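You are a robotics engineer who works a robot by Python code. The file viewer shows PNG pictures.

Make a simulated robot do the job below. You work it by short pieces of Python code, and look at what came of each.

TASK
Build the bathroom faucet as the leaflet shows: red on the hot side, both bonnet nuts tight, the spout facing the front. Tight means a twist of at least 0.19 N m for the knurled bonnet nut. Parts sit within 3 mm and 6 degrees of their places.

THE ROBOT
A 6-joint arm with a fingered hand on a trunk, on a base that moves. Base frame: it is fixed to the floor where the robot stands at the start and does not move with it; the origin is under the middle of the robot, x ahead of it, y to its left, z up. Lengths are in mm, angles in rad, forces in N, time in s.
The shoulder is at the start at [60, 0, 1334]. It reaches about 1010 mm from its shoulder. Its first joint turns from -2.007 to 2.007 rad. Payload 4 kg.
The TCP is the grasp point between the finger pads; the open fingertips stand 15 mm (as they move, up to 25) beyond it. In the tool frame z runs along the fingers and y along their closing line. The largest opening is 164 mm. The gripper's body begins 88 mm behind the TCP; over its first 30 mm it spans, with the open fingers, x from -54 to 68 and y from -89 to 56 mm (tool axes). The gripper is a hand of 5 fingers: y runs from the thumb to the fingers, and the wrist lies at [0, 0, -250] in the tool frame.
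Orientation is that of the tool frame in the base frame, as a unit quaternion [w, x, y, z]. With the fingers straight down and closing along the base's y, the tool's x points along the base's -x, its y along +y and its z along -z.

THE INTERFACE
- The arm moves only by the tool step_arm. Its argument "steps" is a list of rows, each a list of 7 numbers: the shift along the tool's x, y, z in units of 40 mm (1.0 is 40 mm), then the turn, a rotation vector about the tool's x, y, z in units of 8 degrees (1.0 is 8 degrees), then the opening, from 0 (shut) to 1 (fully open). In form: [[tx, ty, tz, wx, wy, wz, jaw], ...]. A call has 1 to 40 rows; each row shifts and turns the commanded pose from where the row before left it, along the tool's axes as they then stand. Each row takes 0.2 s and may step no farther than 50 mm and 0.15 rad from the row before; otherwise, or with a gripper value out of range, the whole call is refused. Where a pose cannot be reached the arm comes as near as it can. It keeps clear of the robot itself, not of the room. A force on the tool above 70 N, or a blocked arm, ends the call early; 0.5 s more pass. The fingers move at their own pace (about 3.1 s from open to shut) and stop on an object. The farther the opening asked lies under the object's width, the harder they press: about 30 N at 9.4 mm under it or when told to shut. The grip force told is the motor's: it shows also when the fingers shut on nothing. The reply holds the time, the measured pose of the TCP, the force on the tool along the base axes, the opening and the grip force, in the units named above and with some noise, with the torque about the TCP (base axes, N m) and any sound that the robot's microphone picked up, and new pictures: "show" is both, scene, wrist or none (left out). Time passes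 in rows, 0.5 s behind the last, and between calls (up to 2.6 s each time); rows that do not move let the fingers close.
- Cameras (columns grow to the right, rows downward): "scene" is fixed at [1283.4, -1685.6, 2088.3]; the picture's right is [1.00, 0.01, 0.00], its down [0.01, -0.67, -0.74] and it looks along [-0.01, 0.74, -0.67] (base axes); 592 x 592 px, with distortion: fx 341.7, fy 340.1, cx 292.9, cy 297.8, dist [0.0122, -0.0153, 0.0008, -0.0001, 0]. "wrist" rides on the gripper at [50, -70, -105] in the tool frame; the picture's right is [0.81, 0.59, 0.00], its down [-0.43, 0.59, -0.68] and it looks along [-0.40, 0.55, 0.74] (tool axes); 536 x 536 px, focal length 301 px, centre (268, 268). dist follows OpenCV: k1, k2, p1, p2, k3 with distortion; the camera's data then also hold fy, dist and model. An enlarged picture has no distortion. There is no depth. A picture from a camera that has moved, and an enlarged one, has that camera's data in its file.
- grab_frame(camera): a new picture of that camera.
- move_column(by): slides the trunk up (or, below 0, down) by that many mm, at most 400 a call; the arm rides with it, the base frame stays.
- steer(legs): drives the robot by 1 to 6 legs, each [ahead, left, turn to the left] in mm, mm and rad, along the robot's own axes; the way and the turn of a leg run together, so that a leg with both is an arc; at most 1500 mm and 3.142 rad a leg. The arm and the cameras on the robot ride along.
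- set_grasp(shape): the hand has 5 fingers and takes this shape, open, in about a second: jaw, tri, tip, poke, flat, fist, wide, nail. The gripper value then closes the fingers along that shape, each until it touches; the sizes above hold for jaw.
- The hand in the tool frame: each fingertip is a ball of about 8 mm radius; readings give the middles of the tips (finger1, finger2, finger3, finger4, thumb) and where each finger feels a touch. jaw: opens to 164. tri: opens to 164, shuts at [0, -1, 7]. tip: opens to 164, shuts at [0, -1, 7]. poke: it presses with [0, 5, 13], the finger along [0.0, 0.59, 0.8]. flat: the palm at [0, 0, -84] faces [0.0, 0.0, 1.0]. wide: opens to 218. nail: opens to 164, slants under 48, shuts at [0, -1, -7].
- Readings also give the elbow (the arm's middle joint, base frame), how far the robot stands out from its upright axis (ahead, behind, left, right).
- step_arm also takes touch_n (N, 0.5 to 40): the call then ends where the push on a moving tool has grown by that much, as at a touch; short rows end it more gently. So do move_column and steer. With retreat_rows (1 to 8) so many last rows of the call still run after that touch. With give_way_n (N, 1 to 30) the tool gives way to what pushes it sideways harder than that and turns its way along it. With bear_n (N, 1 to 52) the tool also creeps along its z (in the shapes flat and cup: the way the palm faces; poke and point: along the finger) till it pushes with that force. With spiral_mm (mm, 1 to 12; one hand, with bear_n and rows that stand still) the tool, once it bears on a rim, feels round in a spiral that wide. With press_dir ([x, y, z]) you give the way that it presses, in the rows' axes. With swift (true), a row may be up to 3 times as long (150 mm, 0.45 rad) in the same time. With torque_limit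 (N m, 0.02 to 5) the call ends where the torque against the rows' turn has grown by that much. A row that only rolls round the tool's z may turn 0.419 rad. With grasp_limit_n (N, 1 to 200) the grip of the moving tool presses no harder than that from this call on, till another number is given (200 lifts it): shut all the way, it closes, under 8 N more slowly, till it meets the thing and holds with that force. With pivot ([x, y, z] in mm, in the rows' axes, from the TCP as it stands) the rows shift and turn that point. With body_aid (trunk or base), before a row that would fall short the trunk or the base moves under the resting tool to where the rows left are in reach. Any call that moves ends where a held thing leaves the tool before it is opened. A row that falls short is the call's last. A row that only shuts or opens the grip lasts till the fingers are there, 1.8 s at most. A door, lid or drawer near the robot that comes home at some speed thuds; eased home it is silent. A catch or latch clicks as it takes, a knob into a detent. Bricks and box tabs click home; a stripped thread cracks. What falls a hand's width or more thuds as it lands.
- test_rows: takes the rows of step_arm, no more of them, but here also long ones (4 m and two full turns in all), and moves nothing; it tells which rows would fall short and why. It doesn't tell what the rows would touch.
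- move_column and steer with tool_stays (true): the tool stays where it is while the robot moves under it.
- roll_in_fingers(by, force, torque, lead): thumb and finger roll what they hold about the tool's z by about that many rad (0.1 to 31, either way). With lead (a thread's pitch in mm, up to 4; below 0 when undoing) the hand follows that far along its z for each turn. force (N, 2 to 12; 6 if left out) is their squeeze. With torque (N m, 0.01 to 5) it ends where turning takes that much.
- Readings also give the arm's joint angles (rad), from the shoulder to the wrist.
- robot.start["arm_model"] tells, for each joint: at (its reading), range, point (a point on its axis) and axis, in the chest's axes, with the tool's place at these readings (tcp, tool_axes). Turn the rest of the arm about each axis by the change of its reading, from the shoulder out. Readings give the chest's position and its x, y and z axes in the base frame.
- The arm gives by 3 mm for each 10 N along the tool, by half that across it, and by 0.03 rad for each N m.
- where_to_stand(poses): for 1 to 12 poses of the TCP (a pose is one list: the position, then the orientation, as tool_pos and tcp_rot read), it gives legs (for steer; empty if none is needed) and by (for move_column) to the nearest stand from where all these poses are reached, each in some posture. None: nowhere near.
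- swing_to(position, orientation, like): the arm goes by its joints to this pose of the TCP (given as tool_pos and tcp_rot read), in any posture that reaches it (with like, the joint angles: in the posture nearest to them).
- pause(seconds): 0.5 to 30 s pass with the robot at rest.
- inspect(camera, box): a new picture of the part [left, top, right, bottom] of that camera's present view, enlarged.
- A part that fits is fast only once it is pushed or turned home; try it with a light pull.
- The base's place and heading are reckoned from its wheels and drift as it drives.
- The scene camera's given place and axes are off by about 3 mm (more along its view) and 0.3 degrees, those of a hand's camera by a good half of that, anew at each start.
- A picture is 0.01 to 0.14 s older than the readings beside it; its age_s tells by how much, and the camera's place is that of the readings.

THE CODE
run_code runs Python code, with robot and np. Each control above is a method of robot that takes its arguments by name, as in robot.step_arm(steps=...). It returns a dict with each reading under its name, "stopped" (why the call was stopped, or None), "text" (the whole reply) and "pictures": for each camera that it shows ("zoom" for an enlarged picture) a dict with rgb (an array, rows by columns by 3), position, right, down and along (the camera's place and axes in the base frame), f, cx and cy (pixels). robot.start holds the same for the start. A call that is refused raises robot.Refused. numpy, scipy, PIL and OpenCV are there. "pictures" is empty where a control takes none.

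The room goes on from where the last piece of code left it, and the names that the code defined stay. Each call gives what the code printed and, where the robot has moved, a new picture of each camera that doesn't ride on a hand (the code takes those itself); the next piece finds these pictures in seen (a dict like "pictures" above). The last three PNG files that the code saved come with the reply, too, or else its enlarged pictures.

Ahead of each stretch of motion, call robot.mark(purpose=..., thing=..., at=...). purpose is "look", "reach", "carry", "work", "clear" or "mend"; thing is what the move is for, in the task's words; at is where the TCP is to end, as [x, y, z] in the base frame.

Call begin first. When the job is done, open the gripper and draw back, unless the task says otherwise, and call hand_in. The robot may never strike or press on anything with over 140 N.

Request:
begin()

```text
The code runs in /workdir/runs/start0.
t: 0.0
tool_pos: [221.4, -417.6, 1145.5]
tcp_rot: [0.0, 0.0, 1.0, 0.0]
wrist_force: [0.2, 0.1, -0.1]
wrist_torque: [-0.02, -0.06, 0.02]
grip_width: 163.9
finger_force: 0.0
shape: jaw
fingertips: [[84.8, -28.2, 6.6], [53.1, 72.4, 7.2], [-53.4, 73.1, 6.8], [-84.7, -27.9, 6.2], [0.0, -89.6, 6.6]]
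joint angles: [1.203, 0.295, 0.0, 2.08, 0.0, 0.766, -2.772]
elbow: [106.3, -130.9, 1662.8]
trunk travel left (down, up): [-862.0, 128.0]
robot x, y, heading: [2.2, 0.2, -0.001]
stands out: [319.0, 308.0, 308.0, 518.0]
chest position: [1.0, -0.9, 1334.2]
chest axes: [[1.0, 0.0, -0.0002], [0.0, 1.0, 0.0006], [0.0002, -0.0006, 1.0]]
at 0 s; pictures: scene
```

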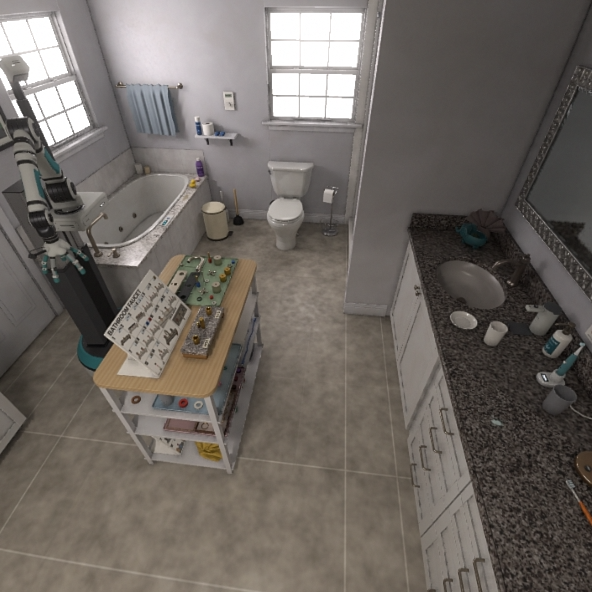

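```python
print(robot.start.keys())
for k,v in robot.start.items():
    if k!='pictures': print(k,v)
from PIL import Image
def save(p,name):
    Image.fromarray(p['rgb']).save(name)
r=robot.inspect(camera='scene',box=[95,240,275,400])
print(r['text'])
save(r['pictures']['zoom'],'a.png')
r=robot.inspect(camera='scene',box=[100,270,200,380])
save(r['pictures']['zoom'],'b.png')
r=robot.inspect(camera='scene',box=[160,245,250,315])
save(r['pictures']['zoom'],'c.png')
```

```text
dict_keys(['stopped', 'text', 't', 'tool_pos', 'tcp_rot', 'wrist_force', 'wrist_torque', 'grip_width', 'finger_force', 'shape', 'fingertips', 'joint angles', 'elbow', 'trunk travel left (down, up)', 'robot x, y, heading', 'stands out', 'chest position', 'chest axes', 'pictures', 'arm_model'])
stopped None
text t: 0.0
tool_pos: [221.4, -417.6, 1145.5]
tcp_rot: [0.0, 0.0, 1.0, 0.0]
wrist_force: [0.2, 0.1, -0.1]
wrist_torque: [-0.02, -0.06, 0.02]
grip_width: 163.9
finger_force: 0.0
shape: jaw
fingertips: [[84.8, -28.2, 6.6], [53.1, 72.4, 7.2], [-53.4, 73.1, 6.8], [-84.7, -27.9, 6.2], [0.0, -89.6, 6.6]]
joint angles: [1.203, 0.295, 0.0, 2.08, 0.0, 0.766, -2.772]
elbow: [106.3, -130.9, 1662.8]
trunk travel left (down, up): [-862.0, 128.0]
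robot x, y, heading: [2.2, 0.2, -0.001]
stands out: [319.0, 308.0, 308.0, 518.0]
chest position: [1.0, -0.9, 1334.2]
chest axes: [[1.0, 0.0, -0.0002], [0.0, 1.0, 0.0006], [0.0002, -0.0006, 1.0]]
t 0.0
tool_pos [221.4, -417.6, 1145.5]
tcp_rot [0.0, 0.0, 1.0, 0.0]
wrist_force [0.2, 0.1, -0.1]
wrist_torque [-0.02, -0.06, 0.02]
grip_width 163.9
finger_force 0.0
shape jaw
fingertips [[84.8, -28.2, 6.6], [53.1, 72.4, 7.2], [-53.4, 73.1, 6.8], [-84.7, -27.9, 6.2], [0.0, -89.6, 6.6]]
joint angles [1.203, 0.295, 0.0, 2.08, 0.0, 0.766, -2.772]
elbow [106.3, -130.9, 1662.8]
trunk travel left (down, up) [-862.0, 128.0]
robot x, y, heading [2.2, 0.2, -0.001]
stands out [319.0, 308.0, 308.0, 518.0]
chest position [1.0, -0.9, 1334.2]
chest axes [[1.0, 0.0, -0.0002], [0.0, 1.0, 0.0006], [0.0002, -0.0006, 1.0]]
arm_model {'at': [1.20183, 0.29531, 0.0, 2.08043, -0.00017, 0.76585, -2.77246], 'range': [[-1.95477, 1.95477], [-0.31416, 2.70526], [0.0, 0.0], [0.03491, 2.56563], [-2.86234, 2.86234], [-1.41372, 1.41372], [-3.00197, 3.00197]], 'point': [[59.7, 0.8, -99.7], [59.7, 0.8, 0.3], [70.8, -27.8, 101.6], [110.1, -129.5, 326.6], [152.6, -239.4, 260.4], [221.4, -417.2, 62.4], [221.4, -417.2, -7.6]], 'axis': [[0.0002, -0.0006, -1.0], [0.9327, 0.3607, 0.0], [0.0, 0.0, 0.0], [0.9327, 0.3607, 0.0], [0.2502, -0.647, -0.7203], [0.9326, 0.3608, -0.0001], [0.0001, -0.0007, -1.0]], 'slides': [False, False, False, False, False, False, False], 'tcp': [221.4, -417.4, -187.6], 'tool_axes': [[-1.0, 0.0, -0.0001], [0.0, 1.0, -0.0007], [0.0001, -0.0007, -1.0]]}
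3.30 times; it has an f, cx and cy of its own
at 0 s; pictures: a.png, b.png, c.png
```

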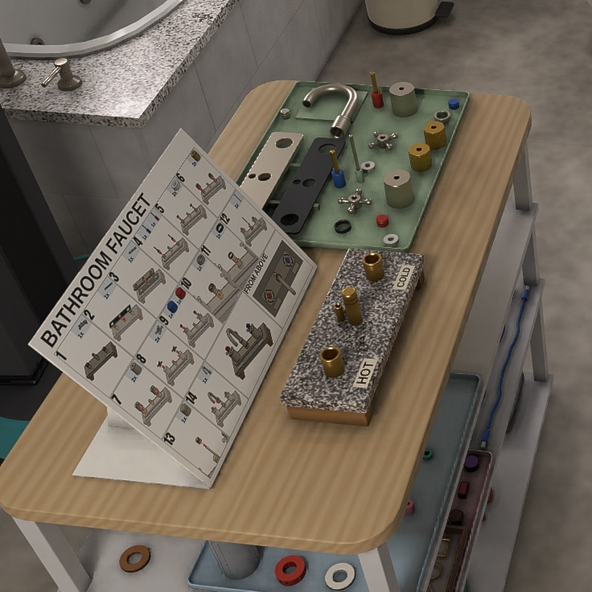

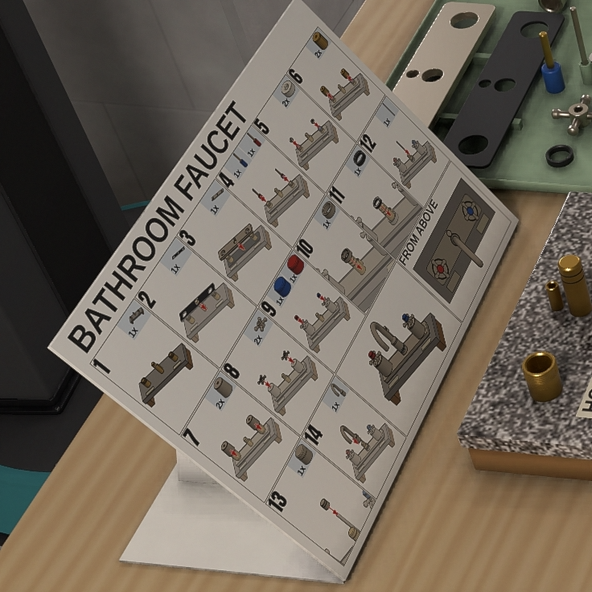

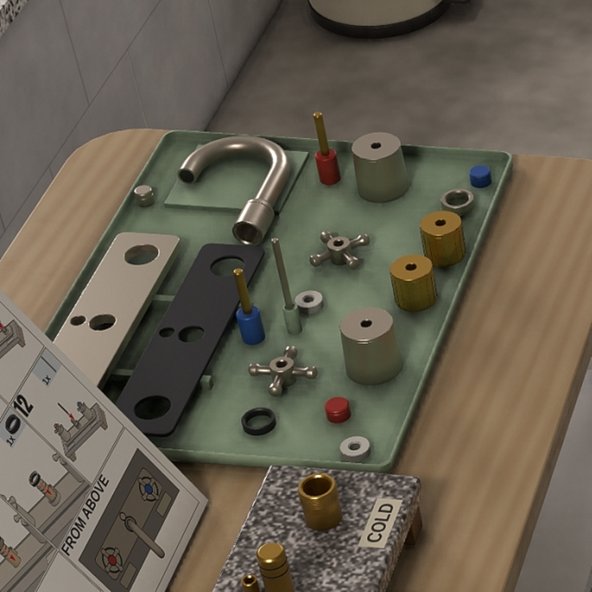

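```python
import cv2
P0=robot.start['pictures']['scene']
print({k:v for k,v in P0.items() if k!='rgb'})
def zoom(box,cam='scene'):
    return robot.inspect(camera=cam,box=box)['pictures']['zoom']
def ray(p,u,v):
    x=(u-p['cx'])/p['f']; y=(v-p['cy'])/p.get('fy',p['f'])
    if 'dist' in p and p['dist'] is not None:
        K=np.array([[p['f'],0,p['cx']],[0,p.get('fy',p['f']),p['cy']],[0,0,1.]])
        x,y=cv2.undistortPoints(np.array([[[u,v]]],float),K,np.array(p['dist'],float))[0,0]
    d=np.array(p['right'])*x+np.array(p['down'])*y+np.array(p['along'])
    return np.array(p['position'],float),d/np.linalg.norm(d)
def onz(p,u,v,z):
    o,d=ray(p,u,v); return o+d*(z-o[2])/d[2]
def proj(p,X):
    X=np.array(X,float)-np.array(p['position'])
    x=X@np.array(p['right']);y=X@np.array(p['down']);z=X@np.array(p['along'])
    return np.stack([p['cx']+p['f']*x/z,p['cy']+p.get('fy',p['f'])*y/z],-1)
zl=zoom([100,270,200,380])
print({k:v for k,v in zl.items() if k!='rgb'})
src=np.float32([[49,347],[301,-3],[519,222],[346,582]])
dst=np.float32([[20,20],[1420,20],[1420,1020],[20,1020]])
H=cv2.getPerspectiveTransform(src,dst)
acc=[]
for i in range(8):
    acc.append(zoom([100,270,200,380])['rgb'].astype(np.float32))
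m=np.mean(acc,0)
w=cv2.warpPerspective(m,H,(1440,1040),flags=cv2.INTER_CUBIC)
Image.fromarray(np.clip(w*1.3,0,255).astype(np.uint8)).save('leaf.png')
```

```text
{'position': array([ 1283.4, -1685.6,  2088.3]), 'right': array([0.9999, 0.0101, 0.    ]), 'down': array([ 0.0067, -0.6675, -0.7446]), 'along': array([-0.0075,  0.7446, -0.6675]), 'f': 341.7, 'cx': 292.9, 'cy': 297.8, 'fy': 340.1, 'dist': array([ 0.0122, -0.0153,  0.0008, -0.0001,  0.    ]), 'model': 'radial', 'age_s': 0.103}
{'position': array([ 1283.4, -1685.6,  2088.3]), 'right': array([0.9999, 0.0101, 0.    ]), 'down': array([ 0.0067, -0.6675, -0.7446]), 'along': array([-0.0075,  0.7446, -0.6675]), 'f': 1833.8, 'cx': 1061.1, 'cy': 149.7, 'age_s': 0.103}
at 0 s; pictures: leaf.png
```

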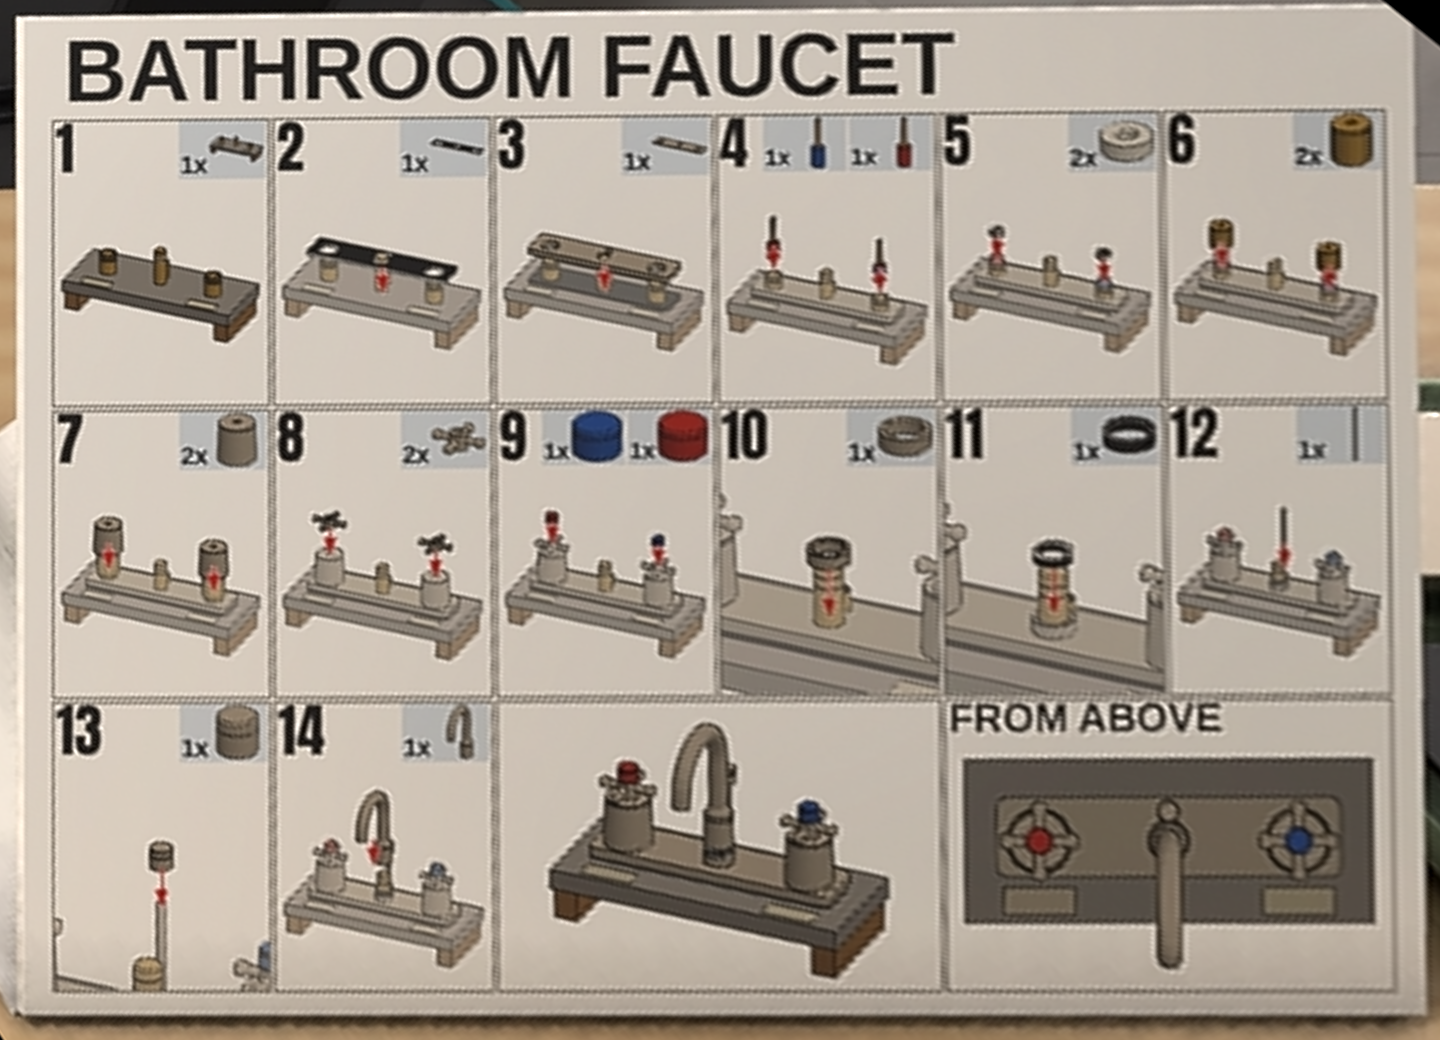

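```python
def avgzoom(box,n=6,cam='scene'):
    ps=[zoom(box,cam) for i in range(n)]
    p=dict(ps[-1]); p['rgb']=np.clip(np.mean([q['rgb'].astype(np.float32) for q in ps],0),0,255).astype(np.uint8); return p
def saveup(p,name,s=2,gain=1.25):
    im=cv2.resize(p['rgb'],None,fx=s,fy=s,interpolation=cv2.INTER_CUBIC)
    Image.fromarray(np.clip(im*gain,0,255).astype(np.uint8)).save(name)
Zt=avgzoom([160,235,258,333]); saveup(Zt,'a.png')
Zd=avgzoom([150,285,248,383]); saveup(Zd,'b.png')
Zc=avgzoom([80,240,320,480]); saveup(Zc,'c.png')
for Z in (Zt,Zd,Zc): print(Z['f'],Z['cx'],Z['cy'])
```

```text
2053.8 799.5 379.3
2055.6 859.9 77.5
841.1 524.0 142.9
at 0 s; pictures: a.png, b.png, c.png
```

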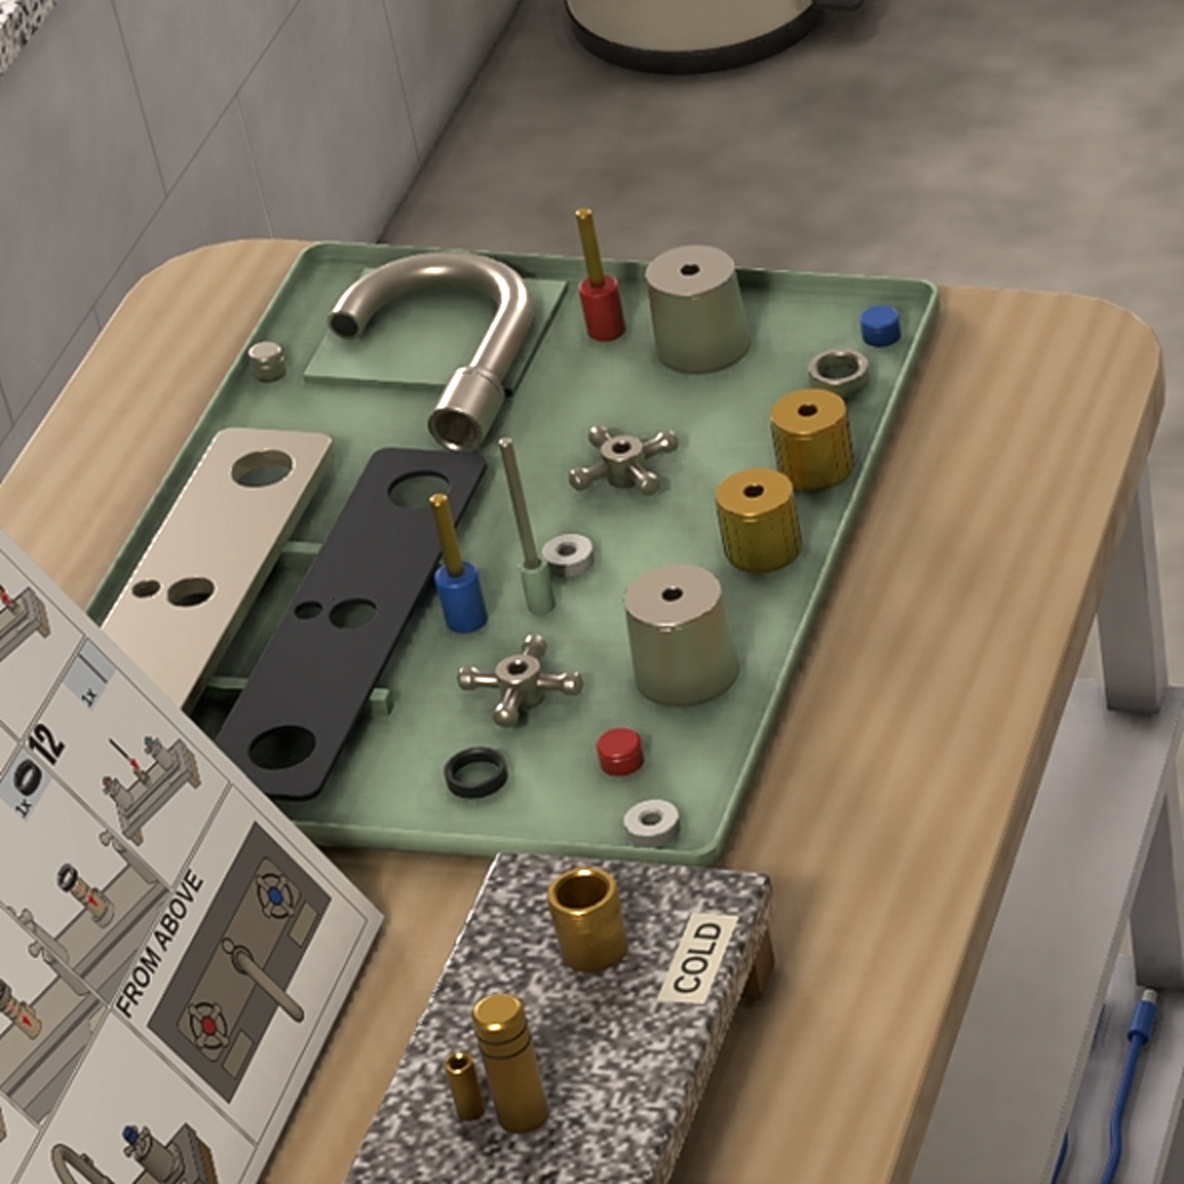

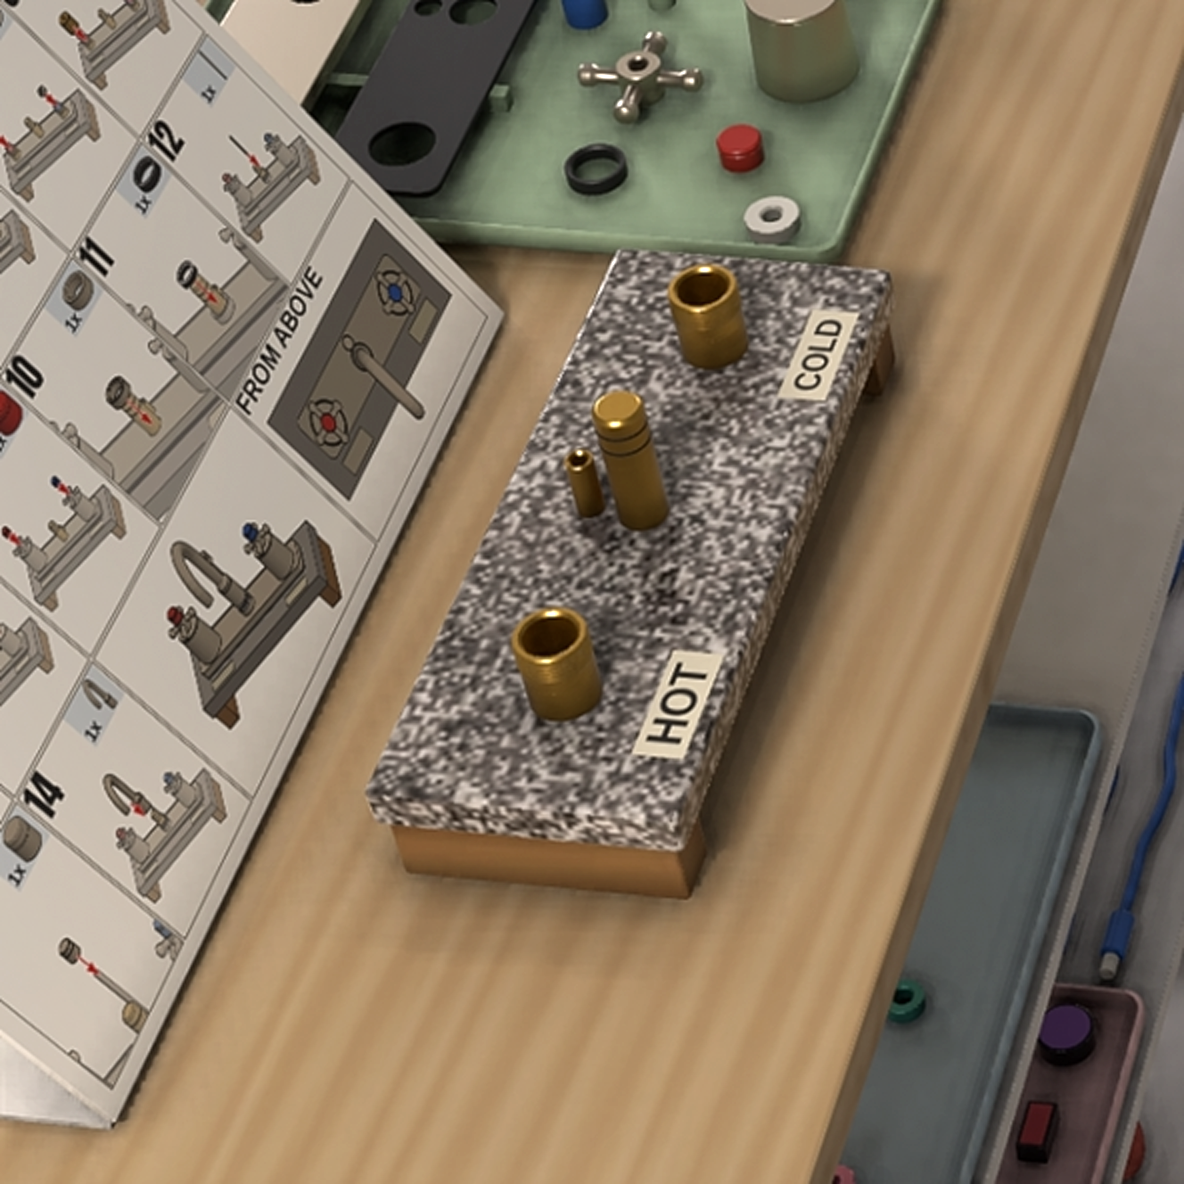

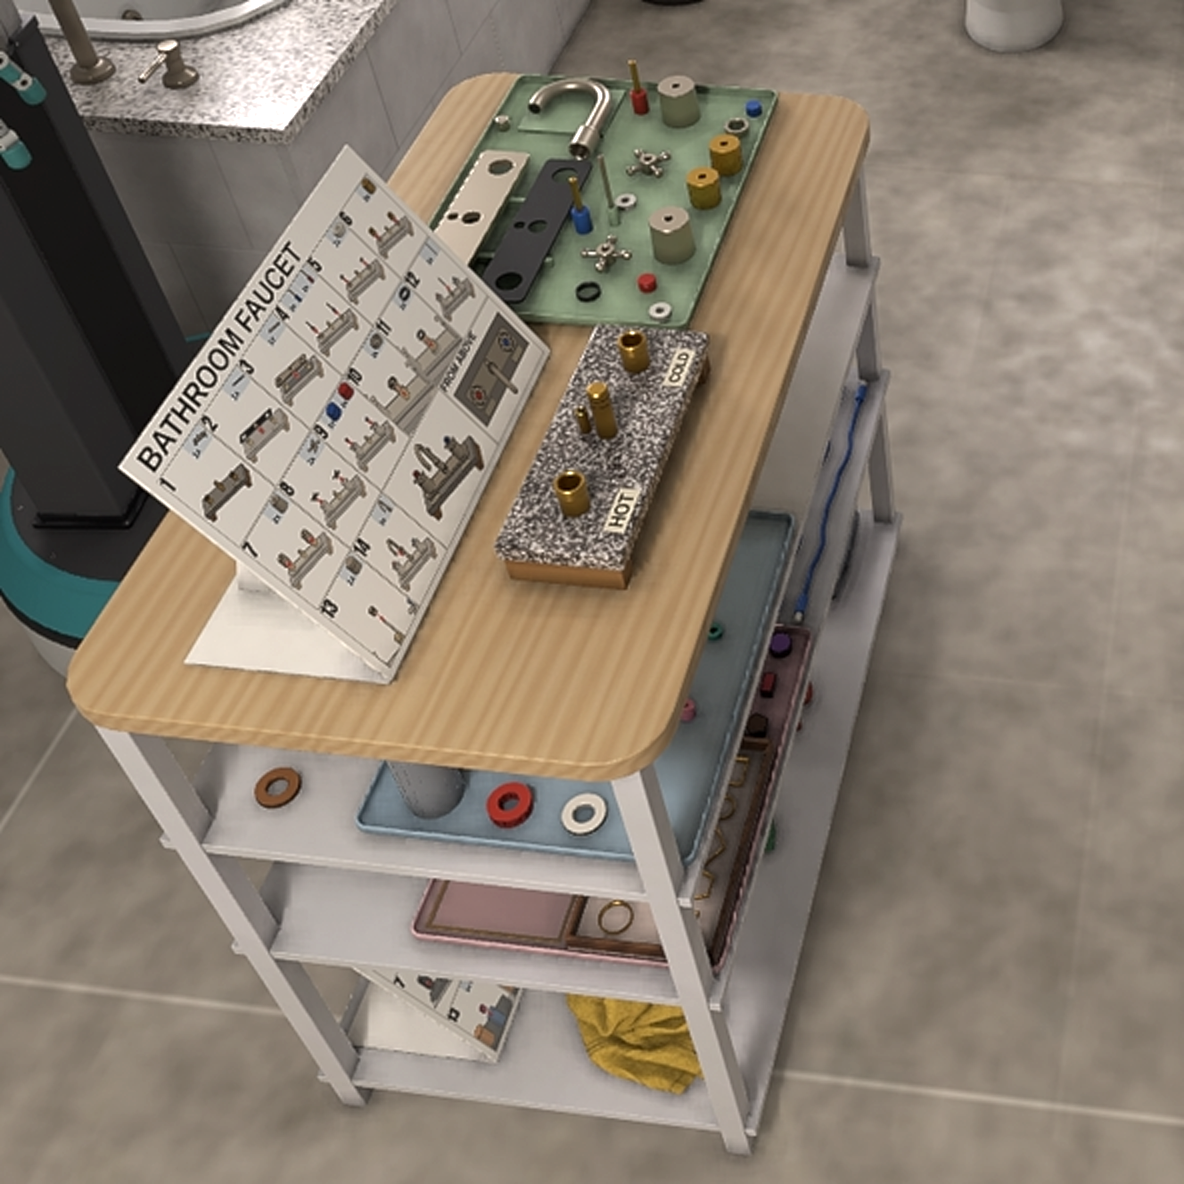

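```python
np.set_printoptions(precision=1,suppress=True,linewidth=150)
def on2(p,u,v,z,s=2): return onz(p,(u+.5)/s-.5,(v+.5)/s-.5,z)
for uv,top in (((750,1155),(650,770)),((365,1106),(130,728)),((727,1150),(614,780)),((345,1103),(98,725))):
    X=on2(Zc,*uv,0); 
    best=min(np.arange(500,1100,1.),key=lambda z:np.linalg.norm(on2(Zc,*top,z)[:2]-X[:2]))
    print(X,best,on2(Zc,*top,best))
for zt in (820,850,880):
    print(zt)
    for n,uv in dict(c1=(70,690),c2=(660,750),c3=(868,110),c4=(470,80),lf1=(392,680),lf2=(550,350),tr1=(520,78),tr2=(778,93),tr3=(688,328)).items():
        print(n,on2(Zc,*uv,zt))
r=robot.grab_frame(camera='wrist'); save(r['pictures']['wrist'],'a.png'); print({k:v for k,v in r['pictures']['wrist'].items() if k!='rgb'})
```

```text
[ 923.2 -895.3    0. ] 815.0 [ 933.2 -890.8  815. ]
[ 451.4 -844.     0. ] 794.0 [ 456. -840.  794.]
[ 895.2 -890.     0. ] 795.0 [ 898.3 -888.5  795. ]
[ 426.1 -840.7    0. ] 797.0 [ 428.1 -839.2  797. ]
820
c1 [ 402.8 -818.5  820. ]
c2 [ 939.6 -874.3  820. ]
c3 [1034.9   64.7  820. ]
c4 [508.2 126.  820. ]
lf1 [ 686.5 -805.   820. ]
lf2 [ 730.  -379.7  820. ]
tr1 [572.5 131.2 820. ]
tr2 [915.  100.8 820. ]
tr3 [ 873.6 -343.5  820. ]
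850
c1 [ 423.6 -839.   850. ]
c2 [ 947.7 -893.5  850. ]
c3 [1040.8   23.3  850. ]
c4 [526.5  83.1 850. ]
lf1 [ 700.6 -825.8  850. ]
lf2 [ 743.1 -410.6  850. ]
tr1 [589.3  88.2 850. ]
tr2 [923.7  58.6 850. ]
tr3 [ 883.3 -375.2  850. ]
880
c1 [ 444.5 -859.5  880. ]
c2 [ 955.9 -912.7  880. ]
c3 [1046.7  -18.1  880. ]
c4 [544.8  40.3 880. ]
lf1 [ 714.7 -846.7  880. ]
lf2 [ 756.2 -441.5  880. ]
tr1 [606.1  45.2 880. ]
tr2 [932.4  16.3 880. ]
tr3 [ 893. -407.  880.]
{'position': array([ 169.4, -487.5, 1250.8]), 'right': array([-0.8,  0.6, -0. ]), 'down': array([0.4, 0.6, 0.7]), 'along': array([ 0.4,  0.5, -0.7]), 'f': 301.3, 'cx': 268.0, 'cy': 268.0, 'age_s': 0.045}
at 0 s; pictures: a.png
```

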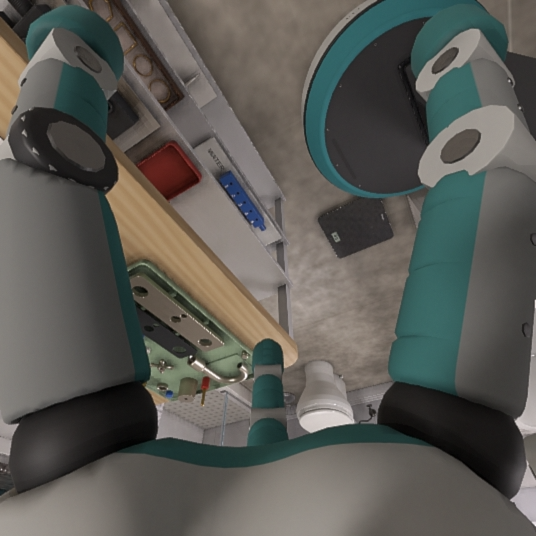

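```python
np.set_printoptions(precision=3,suppress=True,linewidth=150)
Zw=avgzoom([120,255,280,415],cam='wrist'); saveup(Zw,'a.png')
print({k:v for k,v in Zw.items() if k!='rgb'})
```

```text
{'position': array([ 169.4, -487.5, 1250.8]), 'right': array([-0.809,  0.588, -0.   ]), 'down': array([0.432, 0.594, 0.678]), 'along': array([ 0.399,  0.549, -0.735]), 'f': 1009.2, 'cx': 495.8, 'cy': 43.5, 'age_s': 0.045}
at 0 s; pictures: a.png
```

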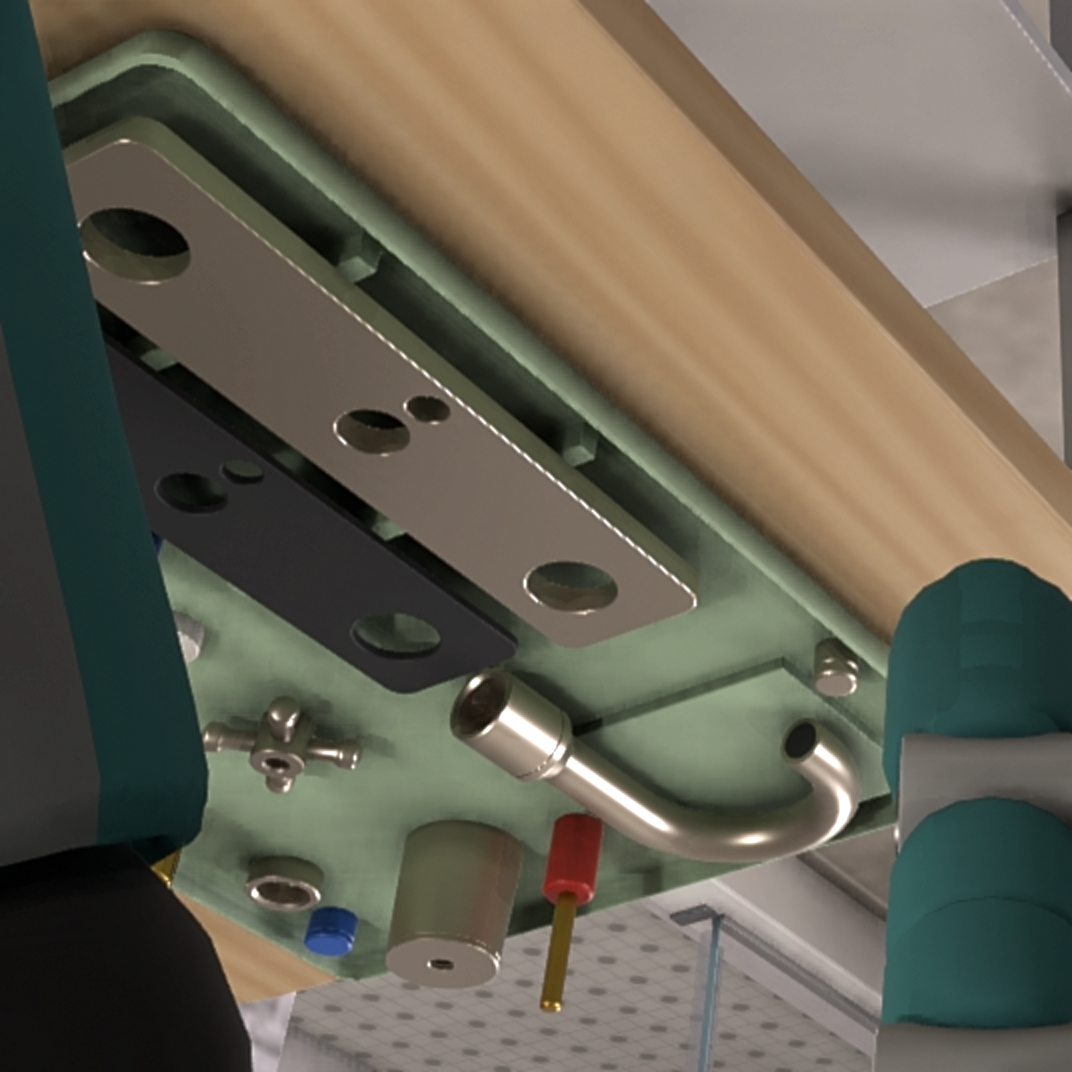

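```python
def ray2(p,u,v,s=2): return ray(p,(u+.5)/s-.5,(v+.5)/s-.5)
def tri(*obs):
    A=np.zeros((3,3));b=np.zeros(3);R=[]
    for o in obs:
        o_,d=ray2(*o); M=np.eye(3)-np.outer(d,d); A+=M;b+=M@o_;R.append((o_,M))
    X=np.linalg.solve(A,b); return X,[round(float(np.linalg.norm(M@(X-o_))),1) for o_,M in R]
np.set_printoptions(precision=1,suppress=True,linewidth=150)
for n,a,b in [('pl_far',(263,468),(571,587)),('pl_mid',(191,591),(372,431)),('pl_sm',(146,588),(427,408)),('g_far',(419,489),(396,634)),('g_mid',(353,613),(191,493)),('g_sm',(308,610),(242,470)),
  ('redtop',(584,213),(551,1006)),('sleeve',(690,269),(441,964)),('bluecap',(881,318),(330,938)),('ring',(839,365),(286,890)),('handle',(621,447),(277,765)),('knob',(266,352),(836,683)),('sp_sock',(455,428),(480,704)),('sp_out',(345,323),(801,740))]:
    print(n,*tri((Zt,*a),(Zw,*b)))
```

```text
pl_far [ 619.4 -108.9  867.4] [6.4, 6.4]
pl_mid [ 610.1 -204.   867.4] [5.7, 5.7]
pl_sm [ 588.4 -201.9  867.3] [5.7, 5.7]
g_far [ 696.  -117.3  861.3] [6.2, 6.2]
g_mid [ 687.  -212.2  861.9] [6.0, 6.0]
g_sm [ 665.2 -210.   861.4] [5.8, 5.8]
redtop [755.8  32.4 921.5] [7.3, 7.3]
sleeve [808.1  19.3 896.9] [7.2, 7.2]
bluecap [898.5  30.6 858.7] [6.8, 6.8]
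ring [882.6  -7.6 857. ] [6.7, 6.7]
handle [789.4 -88.7 866.7] [7.0, 7.0]
knob [592.5  -4.3 861. ] [7.2, 7.2]
sp_sock [703.2 -70.  862.9] [6.5, 6.5]
sp_out [627.2  18.4 862. ] [6.5, 6.5]
at 0 s; pictures: none, as the robot has not moved
```

```python
for n,uv in dict(door=(26,418),door2=(0,455),cab=(60,315),cab2=(0,378),tub=(120,330),van=(390,318),van2=(408,435)).items():
    print(n,onz(P0,*uv,0))
for n,(uv,z) in dict(hot=((552,634),925),cold=((704,288),925),post=((618,408),955),d1=((368,797),890),d2=((688,822),890),d3=((890,272),890),d4=((617,252),890)).items():
    print(n,on2(Zd,*uv,z))
# leaflet rectangle
from scipy.optimize import least_squares
b1=on2(Zc,392,680,848);b2=on2(Zc,550,350,848)
e=(b2-b1)/np.linalg.norm(b2-b1)
for uv,b in (((120,467),b1),((347,147),b2)):
    o,d=ray2(Zc,*uv); t=((b-o)@e)/(d@e); print('leaf top',o+t*d)
q=[0,0,1,0]
print(robot.where_to_stand(poses=[[812,-625,900]+q,[812,-625,1040]+q,[898,30,855]+q,[592,-4,855]+q,[610,-204,860]+q])['text'])
Zf=avgzoom([0,230,260,490],n=2); saveup(Zf,'a.png')
```

```text
door [-479.5 -559.2    0. ]
door2 [-497.3 -803.     0. ]
cab [-751.9  401.3    0. ]
cab2 [-854.2 -250.3    0. ]
tub [-164.8  229.8    0. ]
van [2095.6  391.8    0. ]
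van2 [1998.5 -649.7    0. ]
hot [ 834.7 -661.3  925. ]
cold [ 855.3 -473.4  925. ]
post [ 846.1 -571.9  955. ]
d1 [ 770.6 -711.4  890. ]
d2 [ 892. -722.  890.]
d3 [ 919.3 -426.3  890. ]
d4 [ 801.1 -415.1  890. ]
leaf top [ 549.6 -809.1 1106.5]
leaf top [ 593.1 -393.3 1104.3]
legs: None
by: None
at 0 s; pictures: scene, a.png
```

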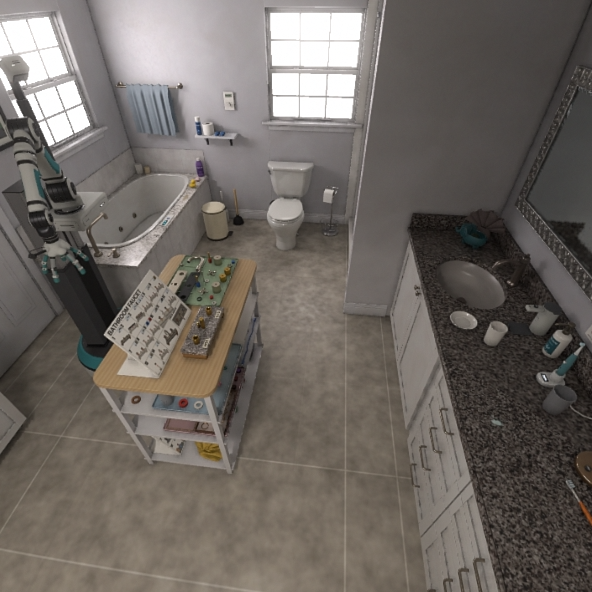

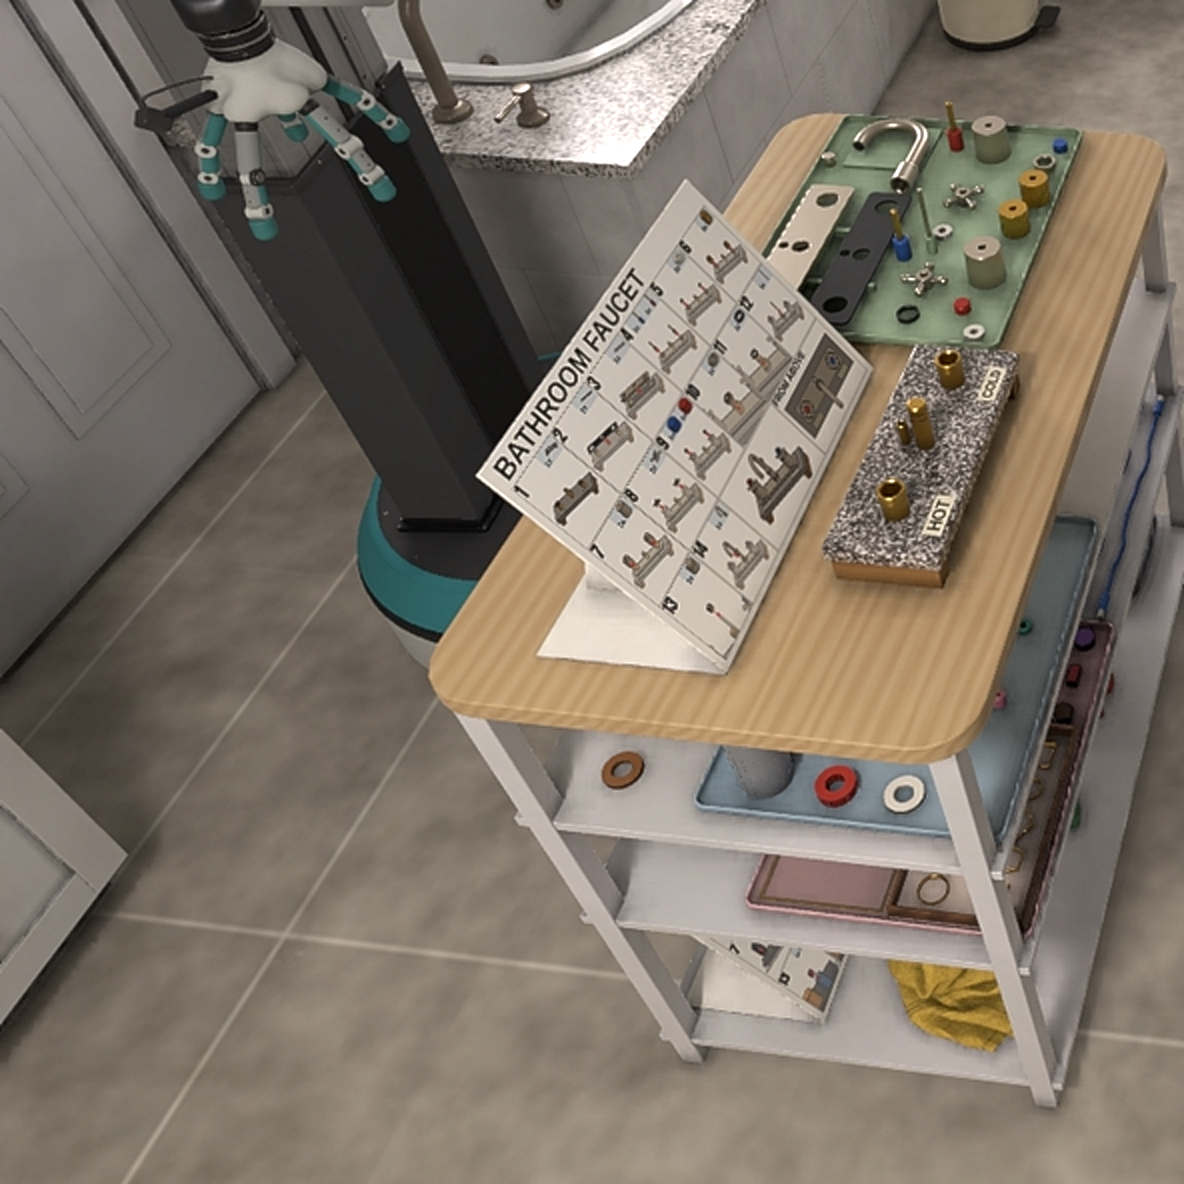

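```python
from scipy.spatial.transform import Rotation as Rot
def q2R(q): return Rot.from_quat([q[1],q[2],q[3],q[0]]).as_matrix()
def R2q(R):
    x,y,z,w=Rot.from_matrix(R).as_quat(); return [float(w),float(x),float(y),float(z)]
S=robot.start
tips=np.array(S['tool_pos'])+np.array(S['fingertips'])@q2R(S['tcp_rot']).T
Zh=avgzoom([10,205,108,303])
im=cv2.resize(Zh['rgb'],None,fx=2,fy=2,interpolation=cv2.INTER_CUBIC).copy()
for t in tips:
    uv=proj(Zh,t)*2+.5; print(t,uv); cv2.circle(im,(int(uv[0]),int(uv[1])),3,(255,0,0),-1)
Image.fromarray(im).save('a.png')
for uv in ((0,591),(150,591),(300,591),(420,591)): print(uv,onz(P0,*uv,0))
Zb=avgzoom([0,330,440,592],n=2); saveup(Zb,'b.png')
for n,(uv,z) in dict(leg=((752,1153),0),legfar=((893,575),0),sh1=((757,1128),80),sh2=((900,516),80),top1=((672,715),848),top2=((871,125),848)).items(): print(n,on2(Zc,*uv,z))
```

```text
[ 136.6 -445.8 1138.9] [424.8 786.2]
[ 168.3 -345.2 1138.3] [642.9 635.1]
[ 274.8 -344.5 1138.7] [908.7 634.8]
[ 306.1 -445.5 1139.3] [867.4 787.6]
[ 221.4 -507.2 1138.9] [561.6 888.3]
(0, 591) [  -97.6 -1444.5     0. ]
(150, 591) [  613.5 -1421.9     0. ]
(300, 591) [ 1313.9 -1412.7     0. ]
(420, 591) [ 1874.1 -1408.8     0. ]
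leg [ 925.2 -893.1    0. ]
legfar [1024.   -33.7    0. ]
sh1 [ 940.8 -896.1   80. ]
sh2 [1035.7   18.2   80. ]
top1 [ 951.2 -857.7  848. ]
top2 [1046.9   -5.4  848. ]
at 0 s; pictures: a.png, b.png
```

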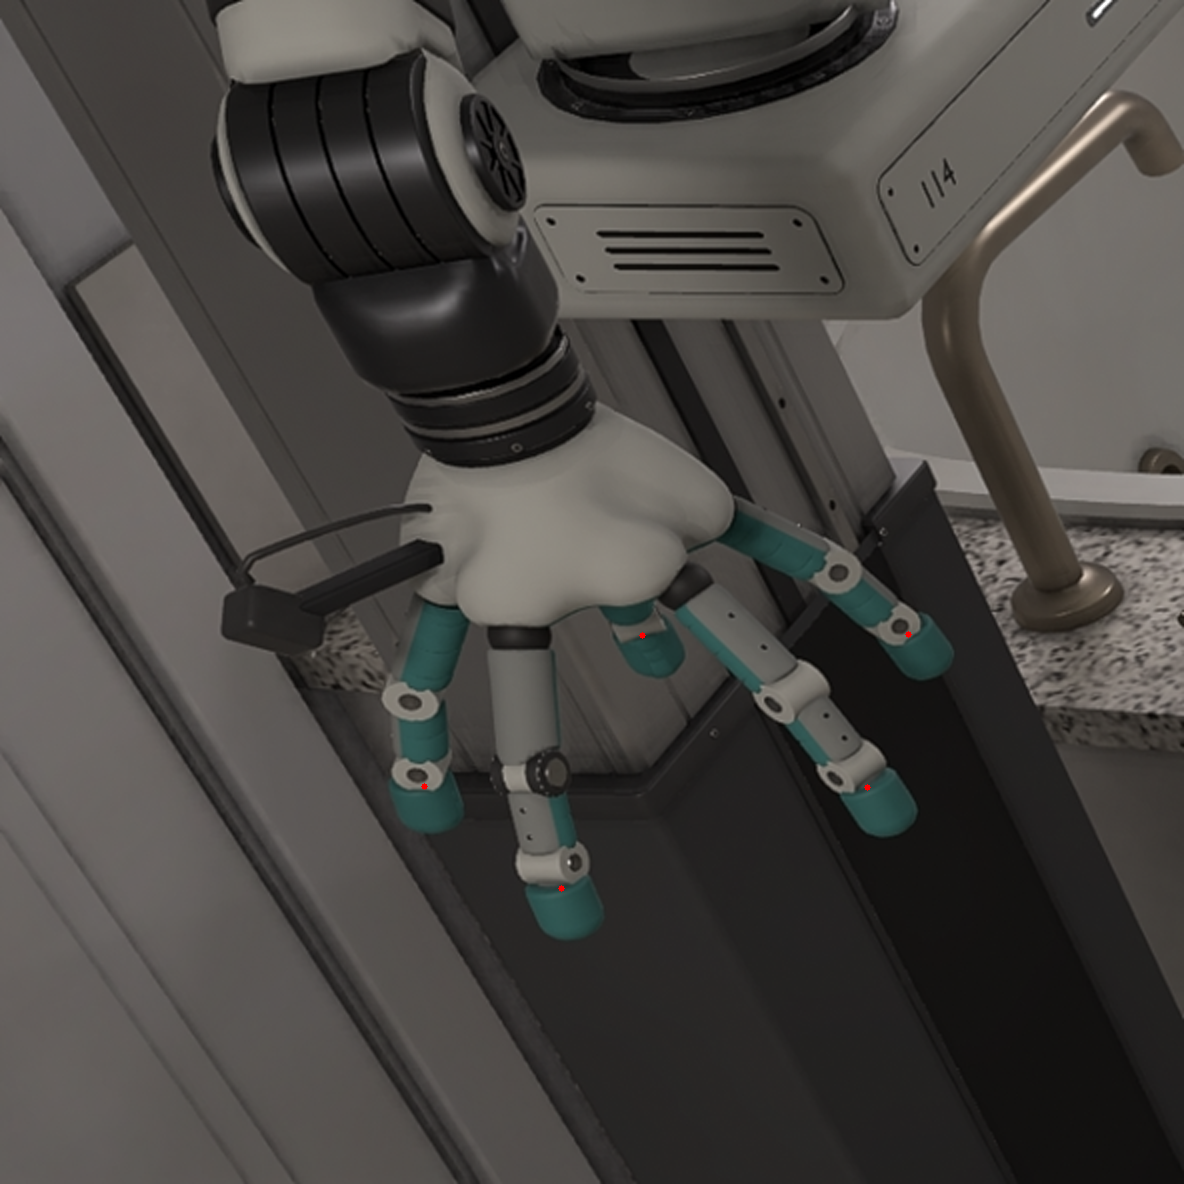

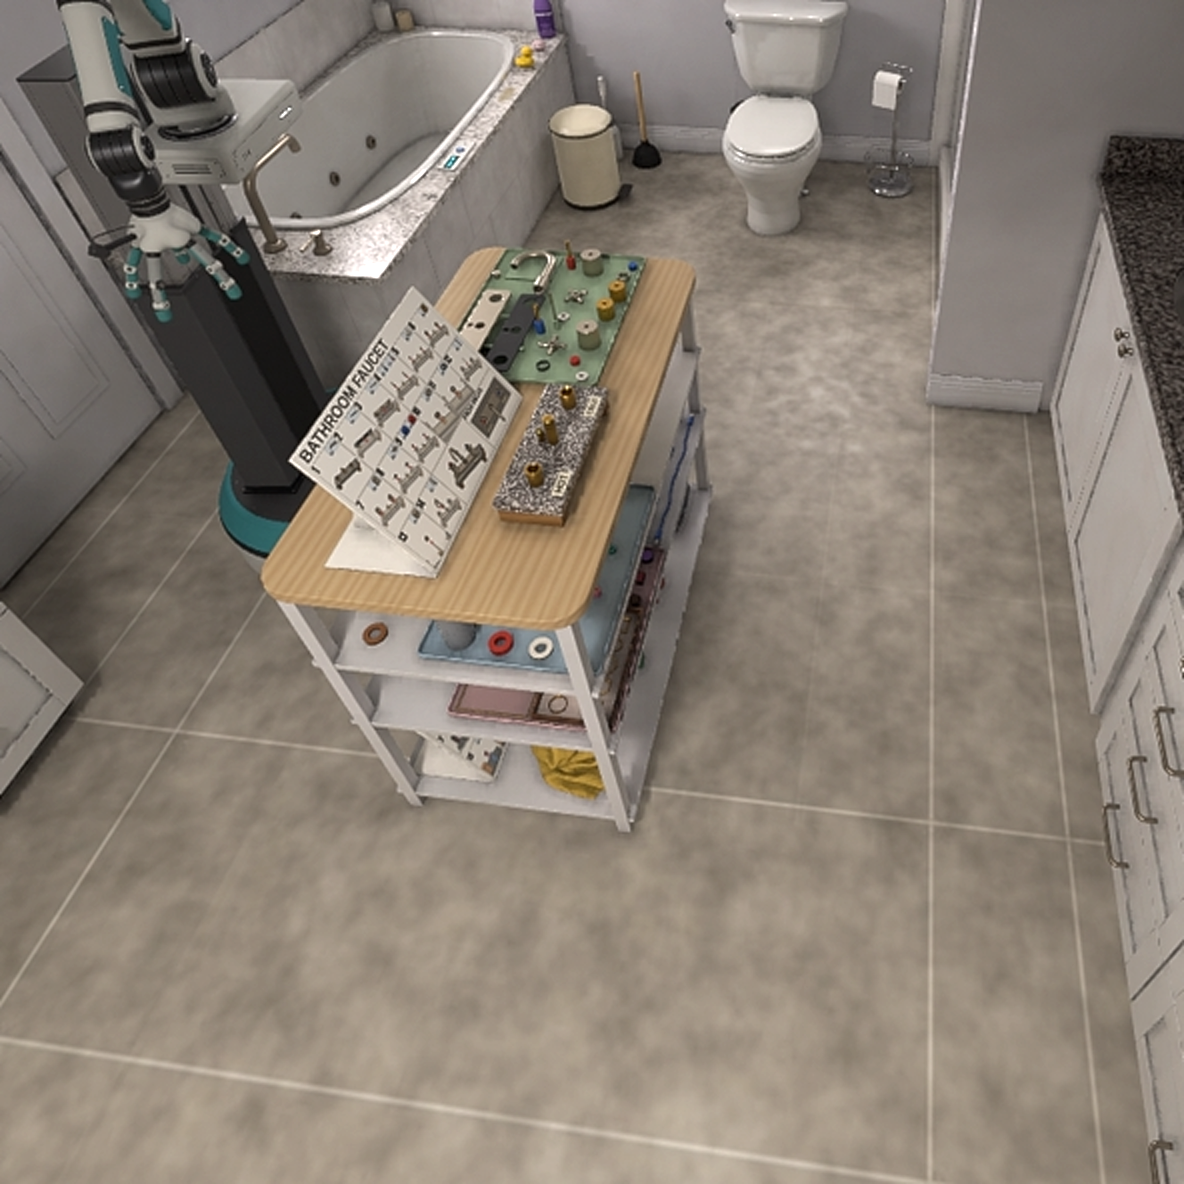

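```python
for uv in ((0,1183),(400,1183),(800,1183),(1100,1183)): print(uv,on2(Zb,*uv,0))
# rough scene correction: rotation about camera centre
pairs=[((262+1,468),(571,587)),((191,591),(372,431)),((419,489),(396,634)),((584,213),(551,1006)),((690,269),(441,964)),((881,318),(330,938)),((621,447),(277,765)),((266,352),(836,683))]
tipuv=[(430,808),(657,652),(925,652),(884,808),(568,912)]
def corr(p,x):
    q=dict(p); Rm=Rot.from_rotvec(x[:3]).as_matrix()
    for k in ('right','down','along'): q[k]=Rm@np.array(p[k])
    q['position']=np.array(p['position'])+(x[3:6] if len(x)>3 else 0); return q
def res(x):
    r=[]
    for t,uv in zip(tips,tipuv):
        o,d=ray2(corr(Zh,x),*uv); v=t-o; r+=list((v-(v@d)*d)/2)
    for a,b in pairs:
        o,d=ray2(corr(Zt,x),*a); o2,d2=ray2(Zw,*b); n=np.cross(d,d2); r.append((o-o2)@n/np.linalg.norm(n)/2)
    return np.r_[r,x[:3]/0.005]
xs=least_squares(res,np.zeros(3)).x; print(np.degrees(xs)*10,res(xs))
Zcc=corr(Zc,xs);Ztc=corr(Zt,xs);Zdc=corr(Zd,xs)
for a,b in pairs: print(*tri((Ztc,*a),(Zw,*b)))
nn=np.array([np.cos(-.112),np.sin(-.112),0]);aa=np.array([np.sin(.112),np.cos(.112),0])
for n,(uv,z) in dict(leg=((752,1153),0),legb=((345,1103),0),sh1=((757,1128),80),sh2=((900,516),80),top1=((672,715),852),top2=((871,125),852),end1=((100,712),852),end2=((590,762),852),back1=((72,670),852),back2=((447,92),852)).items():
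    X=on2(Zcc,*uv,z); print(n,X,round(X@nn),round(X@aa))
```

```text
(0, 1183) [  -77.1 -1476.2     0. ]
(400, 1183) [  608.6 -1469.2     0. ]
(800, 1183) [ 1294.3 -1462.3     0. ]
(1100, 1183) [ 1808.6 -1457.1     0. ]
[ 4.4 -1.1  2.2] [ 0.9  0.7 -0.1 -0.2 -0.6 -0.6 -0.7 -0.9 -0.6 -0.8 -0.5  0.1  0.5  0.7  0.3  0.3  0.1 -0.   0.2  0.1 -0.5  0.4  0.6  1.5 -0.4  0.8]
[ 616.1 -108.4  875.3] [0.3, 0.3]
[ 606.8 -203.1  875.1] [0.1, 0.1]
[ 692.5 -116.2  869. ] [0.0, 0.0]
[752.4  33.5 929.1] [0.2, 0.2]
[804.5  20.6 904.6] [0.1, 0.1]
[894.8  32.2 866.7] [0.5, 0.5]
[785.8 -87.2 874.3] [0.4, 0.4]
[589.4  -4.2 869.2] [0.6, 0.6]
leg [ 925.3 -876.3    0. ] 1017 -767
legb [ 425. -826.    0.] 515 -773
sh1 [ 940.8 -879.9   80. ] 1033 -769
sh2 [1031.5   43.5   80. ] 1020 159
top1 [ 950.  -848.3  852. ] 1039 -737
top2 [1041.2   14.8  852. ] 1033 131
end1 [ 456.8 -852.8  852. ] 549 -796
end2 [ 889.6 -895.6  852. ] 984 -791
back1 [ 413.2 -810.   852. ] 501 -759
back2 [493.9  77.  852. ] 482 132
at 0 s; pictures: none, as the robot has not moved
```

```python
def leg_to(p0,h0,p1,h1):
    d=np.array(p1[:2])-np.array(p0[:2]); c,s=np.cos(h0),np.sin(h0)
    l=np.array([c*d[0]+s*d[1],-s*d[0]+c*d[1]]); th=h1-h0
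    if abs(th)>1e-6:
        V=np.array([[np.sin(th),-(1-np.cos(th))],[1-np.cos(th),np.sin(th)]])/th; l=np.linalg.solve(V,l)
    return [float(l[0]),float(l[1]),float(th)]
C=lambda n,a: nn*n+aa*a
h=-.112
wp=[([2.2,.2],-.001),(C(125,-770),h),(C(510,-1155),h+np.pi/2),(C(1015,-1155),h+np.pi/2),(C(1400,-770),h+np.pi)]
legs=[leg_to(*wp[i],*wp[i+1]) for i in range(4)]; print(legs)
robot.mark(purpose='reach',thing='gasket (drive to the front of the cart)',at=[1175,165,1145])
r=robot.steer(legs=legs); print(r['text'])
```

```text
[[79.95031218874225, -776.4708211903558, -0.111], [4.013817964273779e-14, -604.7565858160352, 1.5707963267948966], [2.2026824808563106e-13, -505.00000000000006, 0.0], [-4.9151253906283185e-14, -604.7565858160352, 1.5707963267948966]]
t: 14.8
tool_pos: [1167.7, -472.1, 1146.0]
tcp_rot: [0.0, 0.998, -0.059, 0.0]
wrist_force: [-1.2, -0.6, -0.9]
wrist_torque: [-0.01, 0.03, 0.02]
grip_width: 163.9
finger_force: 0.0
shape: jaw
fingertips: [[84.8, -28.2, 6.6], [53.1, 72.4, 7.2], [-53.4, 73.1, 6.8], [-84.7, -27.9, 6.2], [0.0, -89.6, 6.6]]
joint angles: [1.203, 0.295, 0.0, 2.08, 0.0, 0.766, -2.772]
elbow: [1246.5, -771.5, 1661.7]
trunk travel left (down, up): [-862.0, 128.0]
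robot x, y, heading: [1334.6, -913.5, 3.021]
stands out: [318.0, 312.0, 308.0, 517.0]
chest position: [1338.1, -913.7, 1334.1]
chest axes: [[-0.9929, 0.1189, -0.0002], [-0.1189, -0.9929, 0.0001], [-0.0002, 0.0002, 1.0]]
cut short: leg 2, 4
at 15 s; pictures: scene
```

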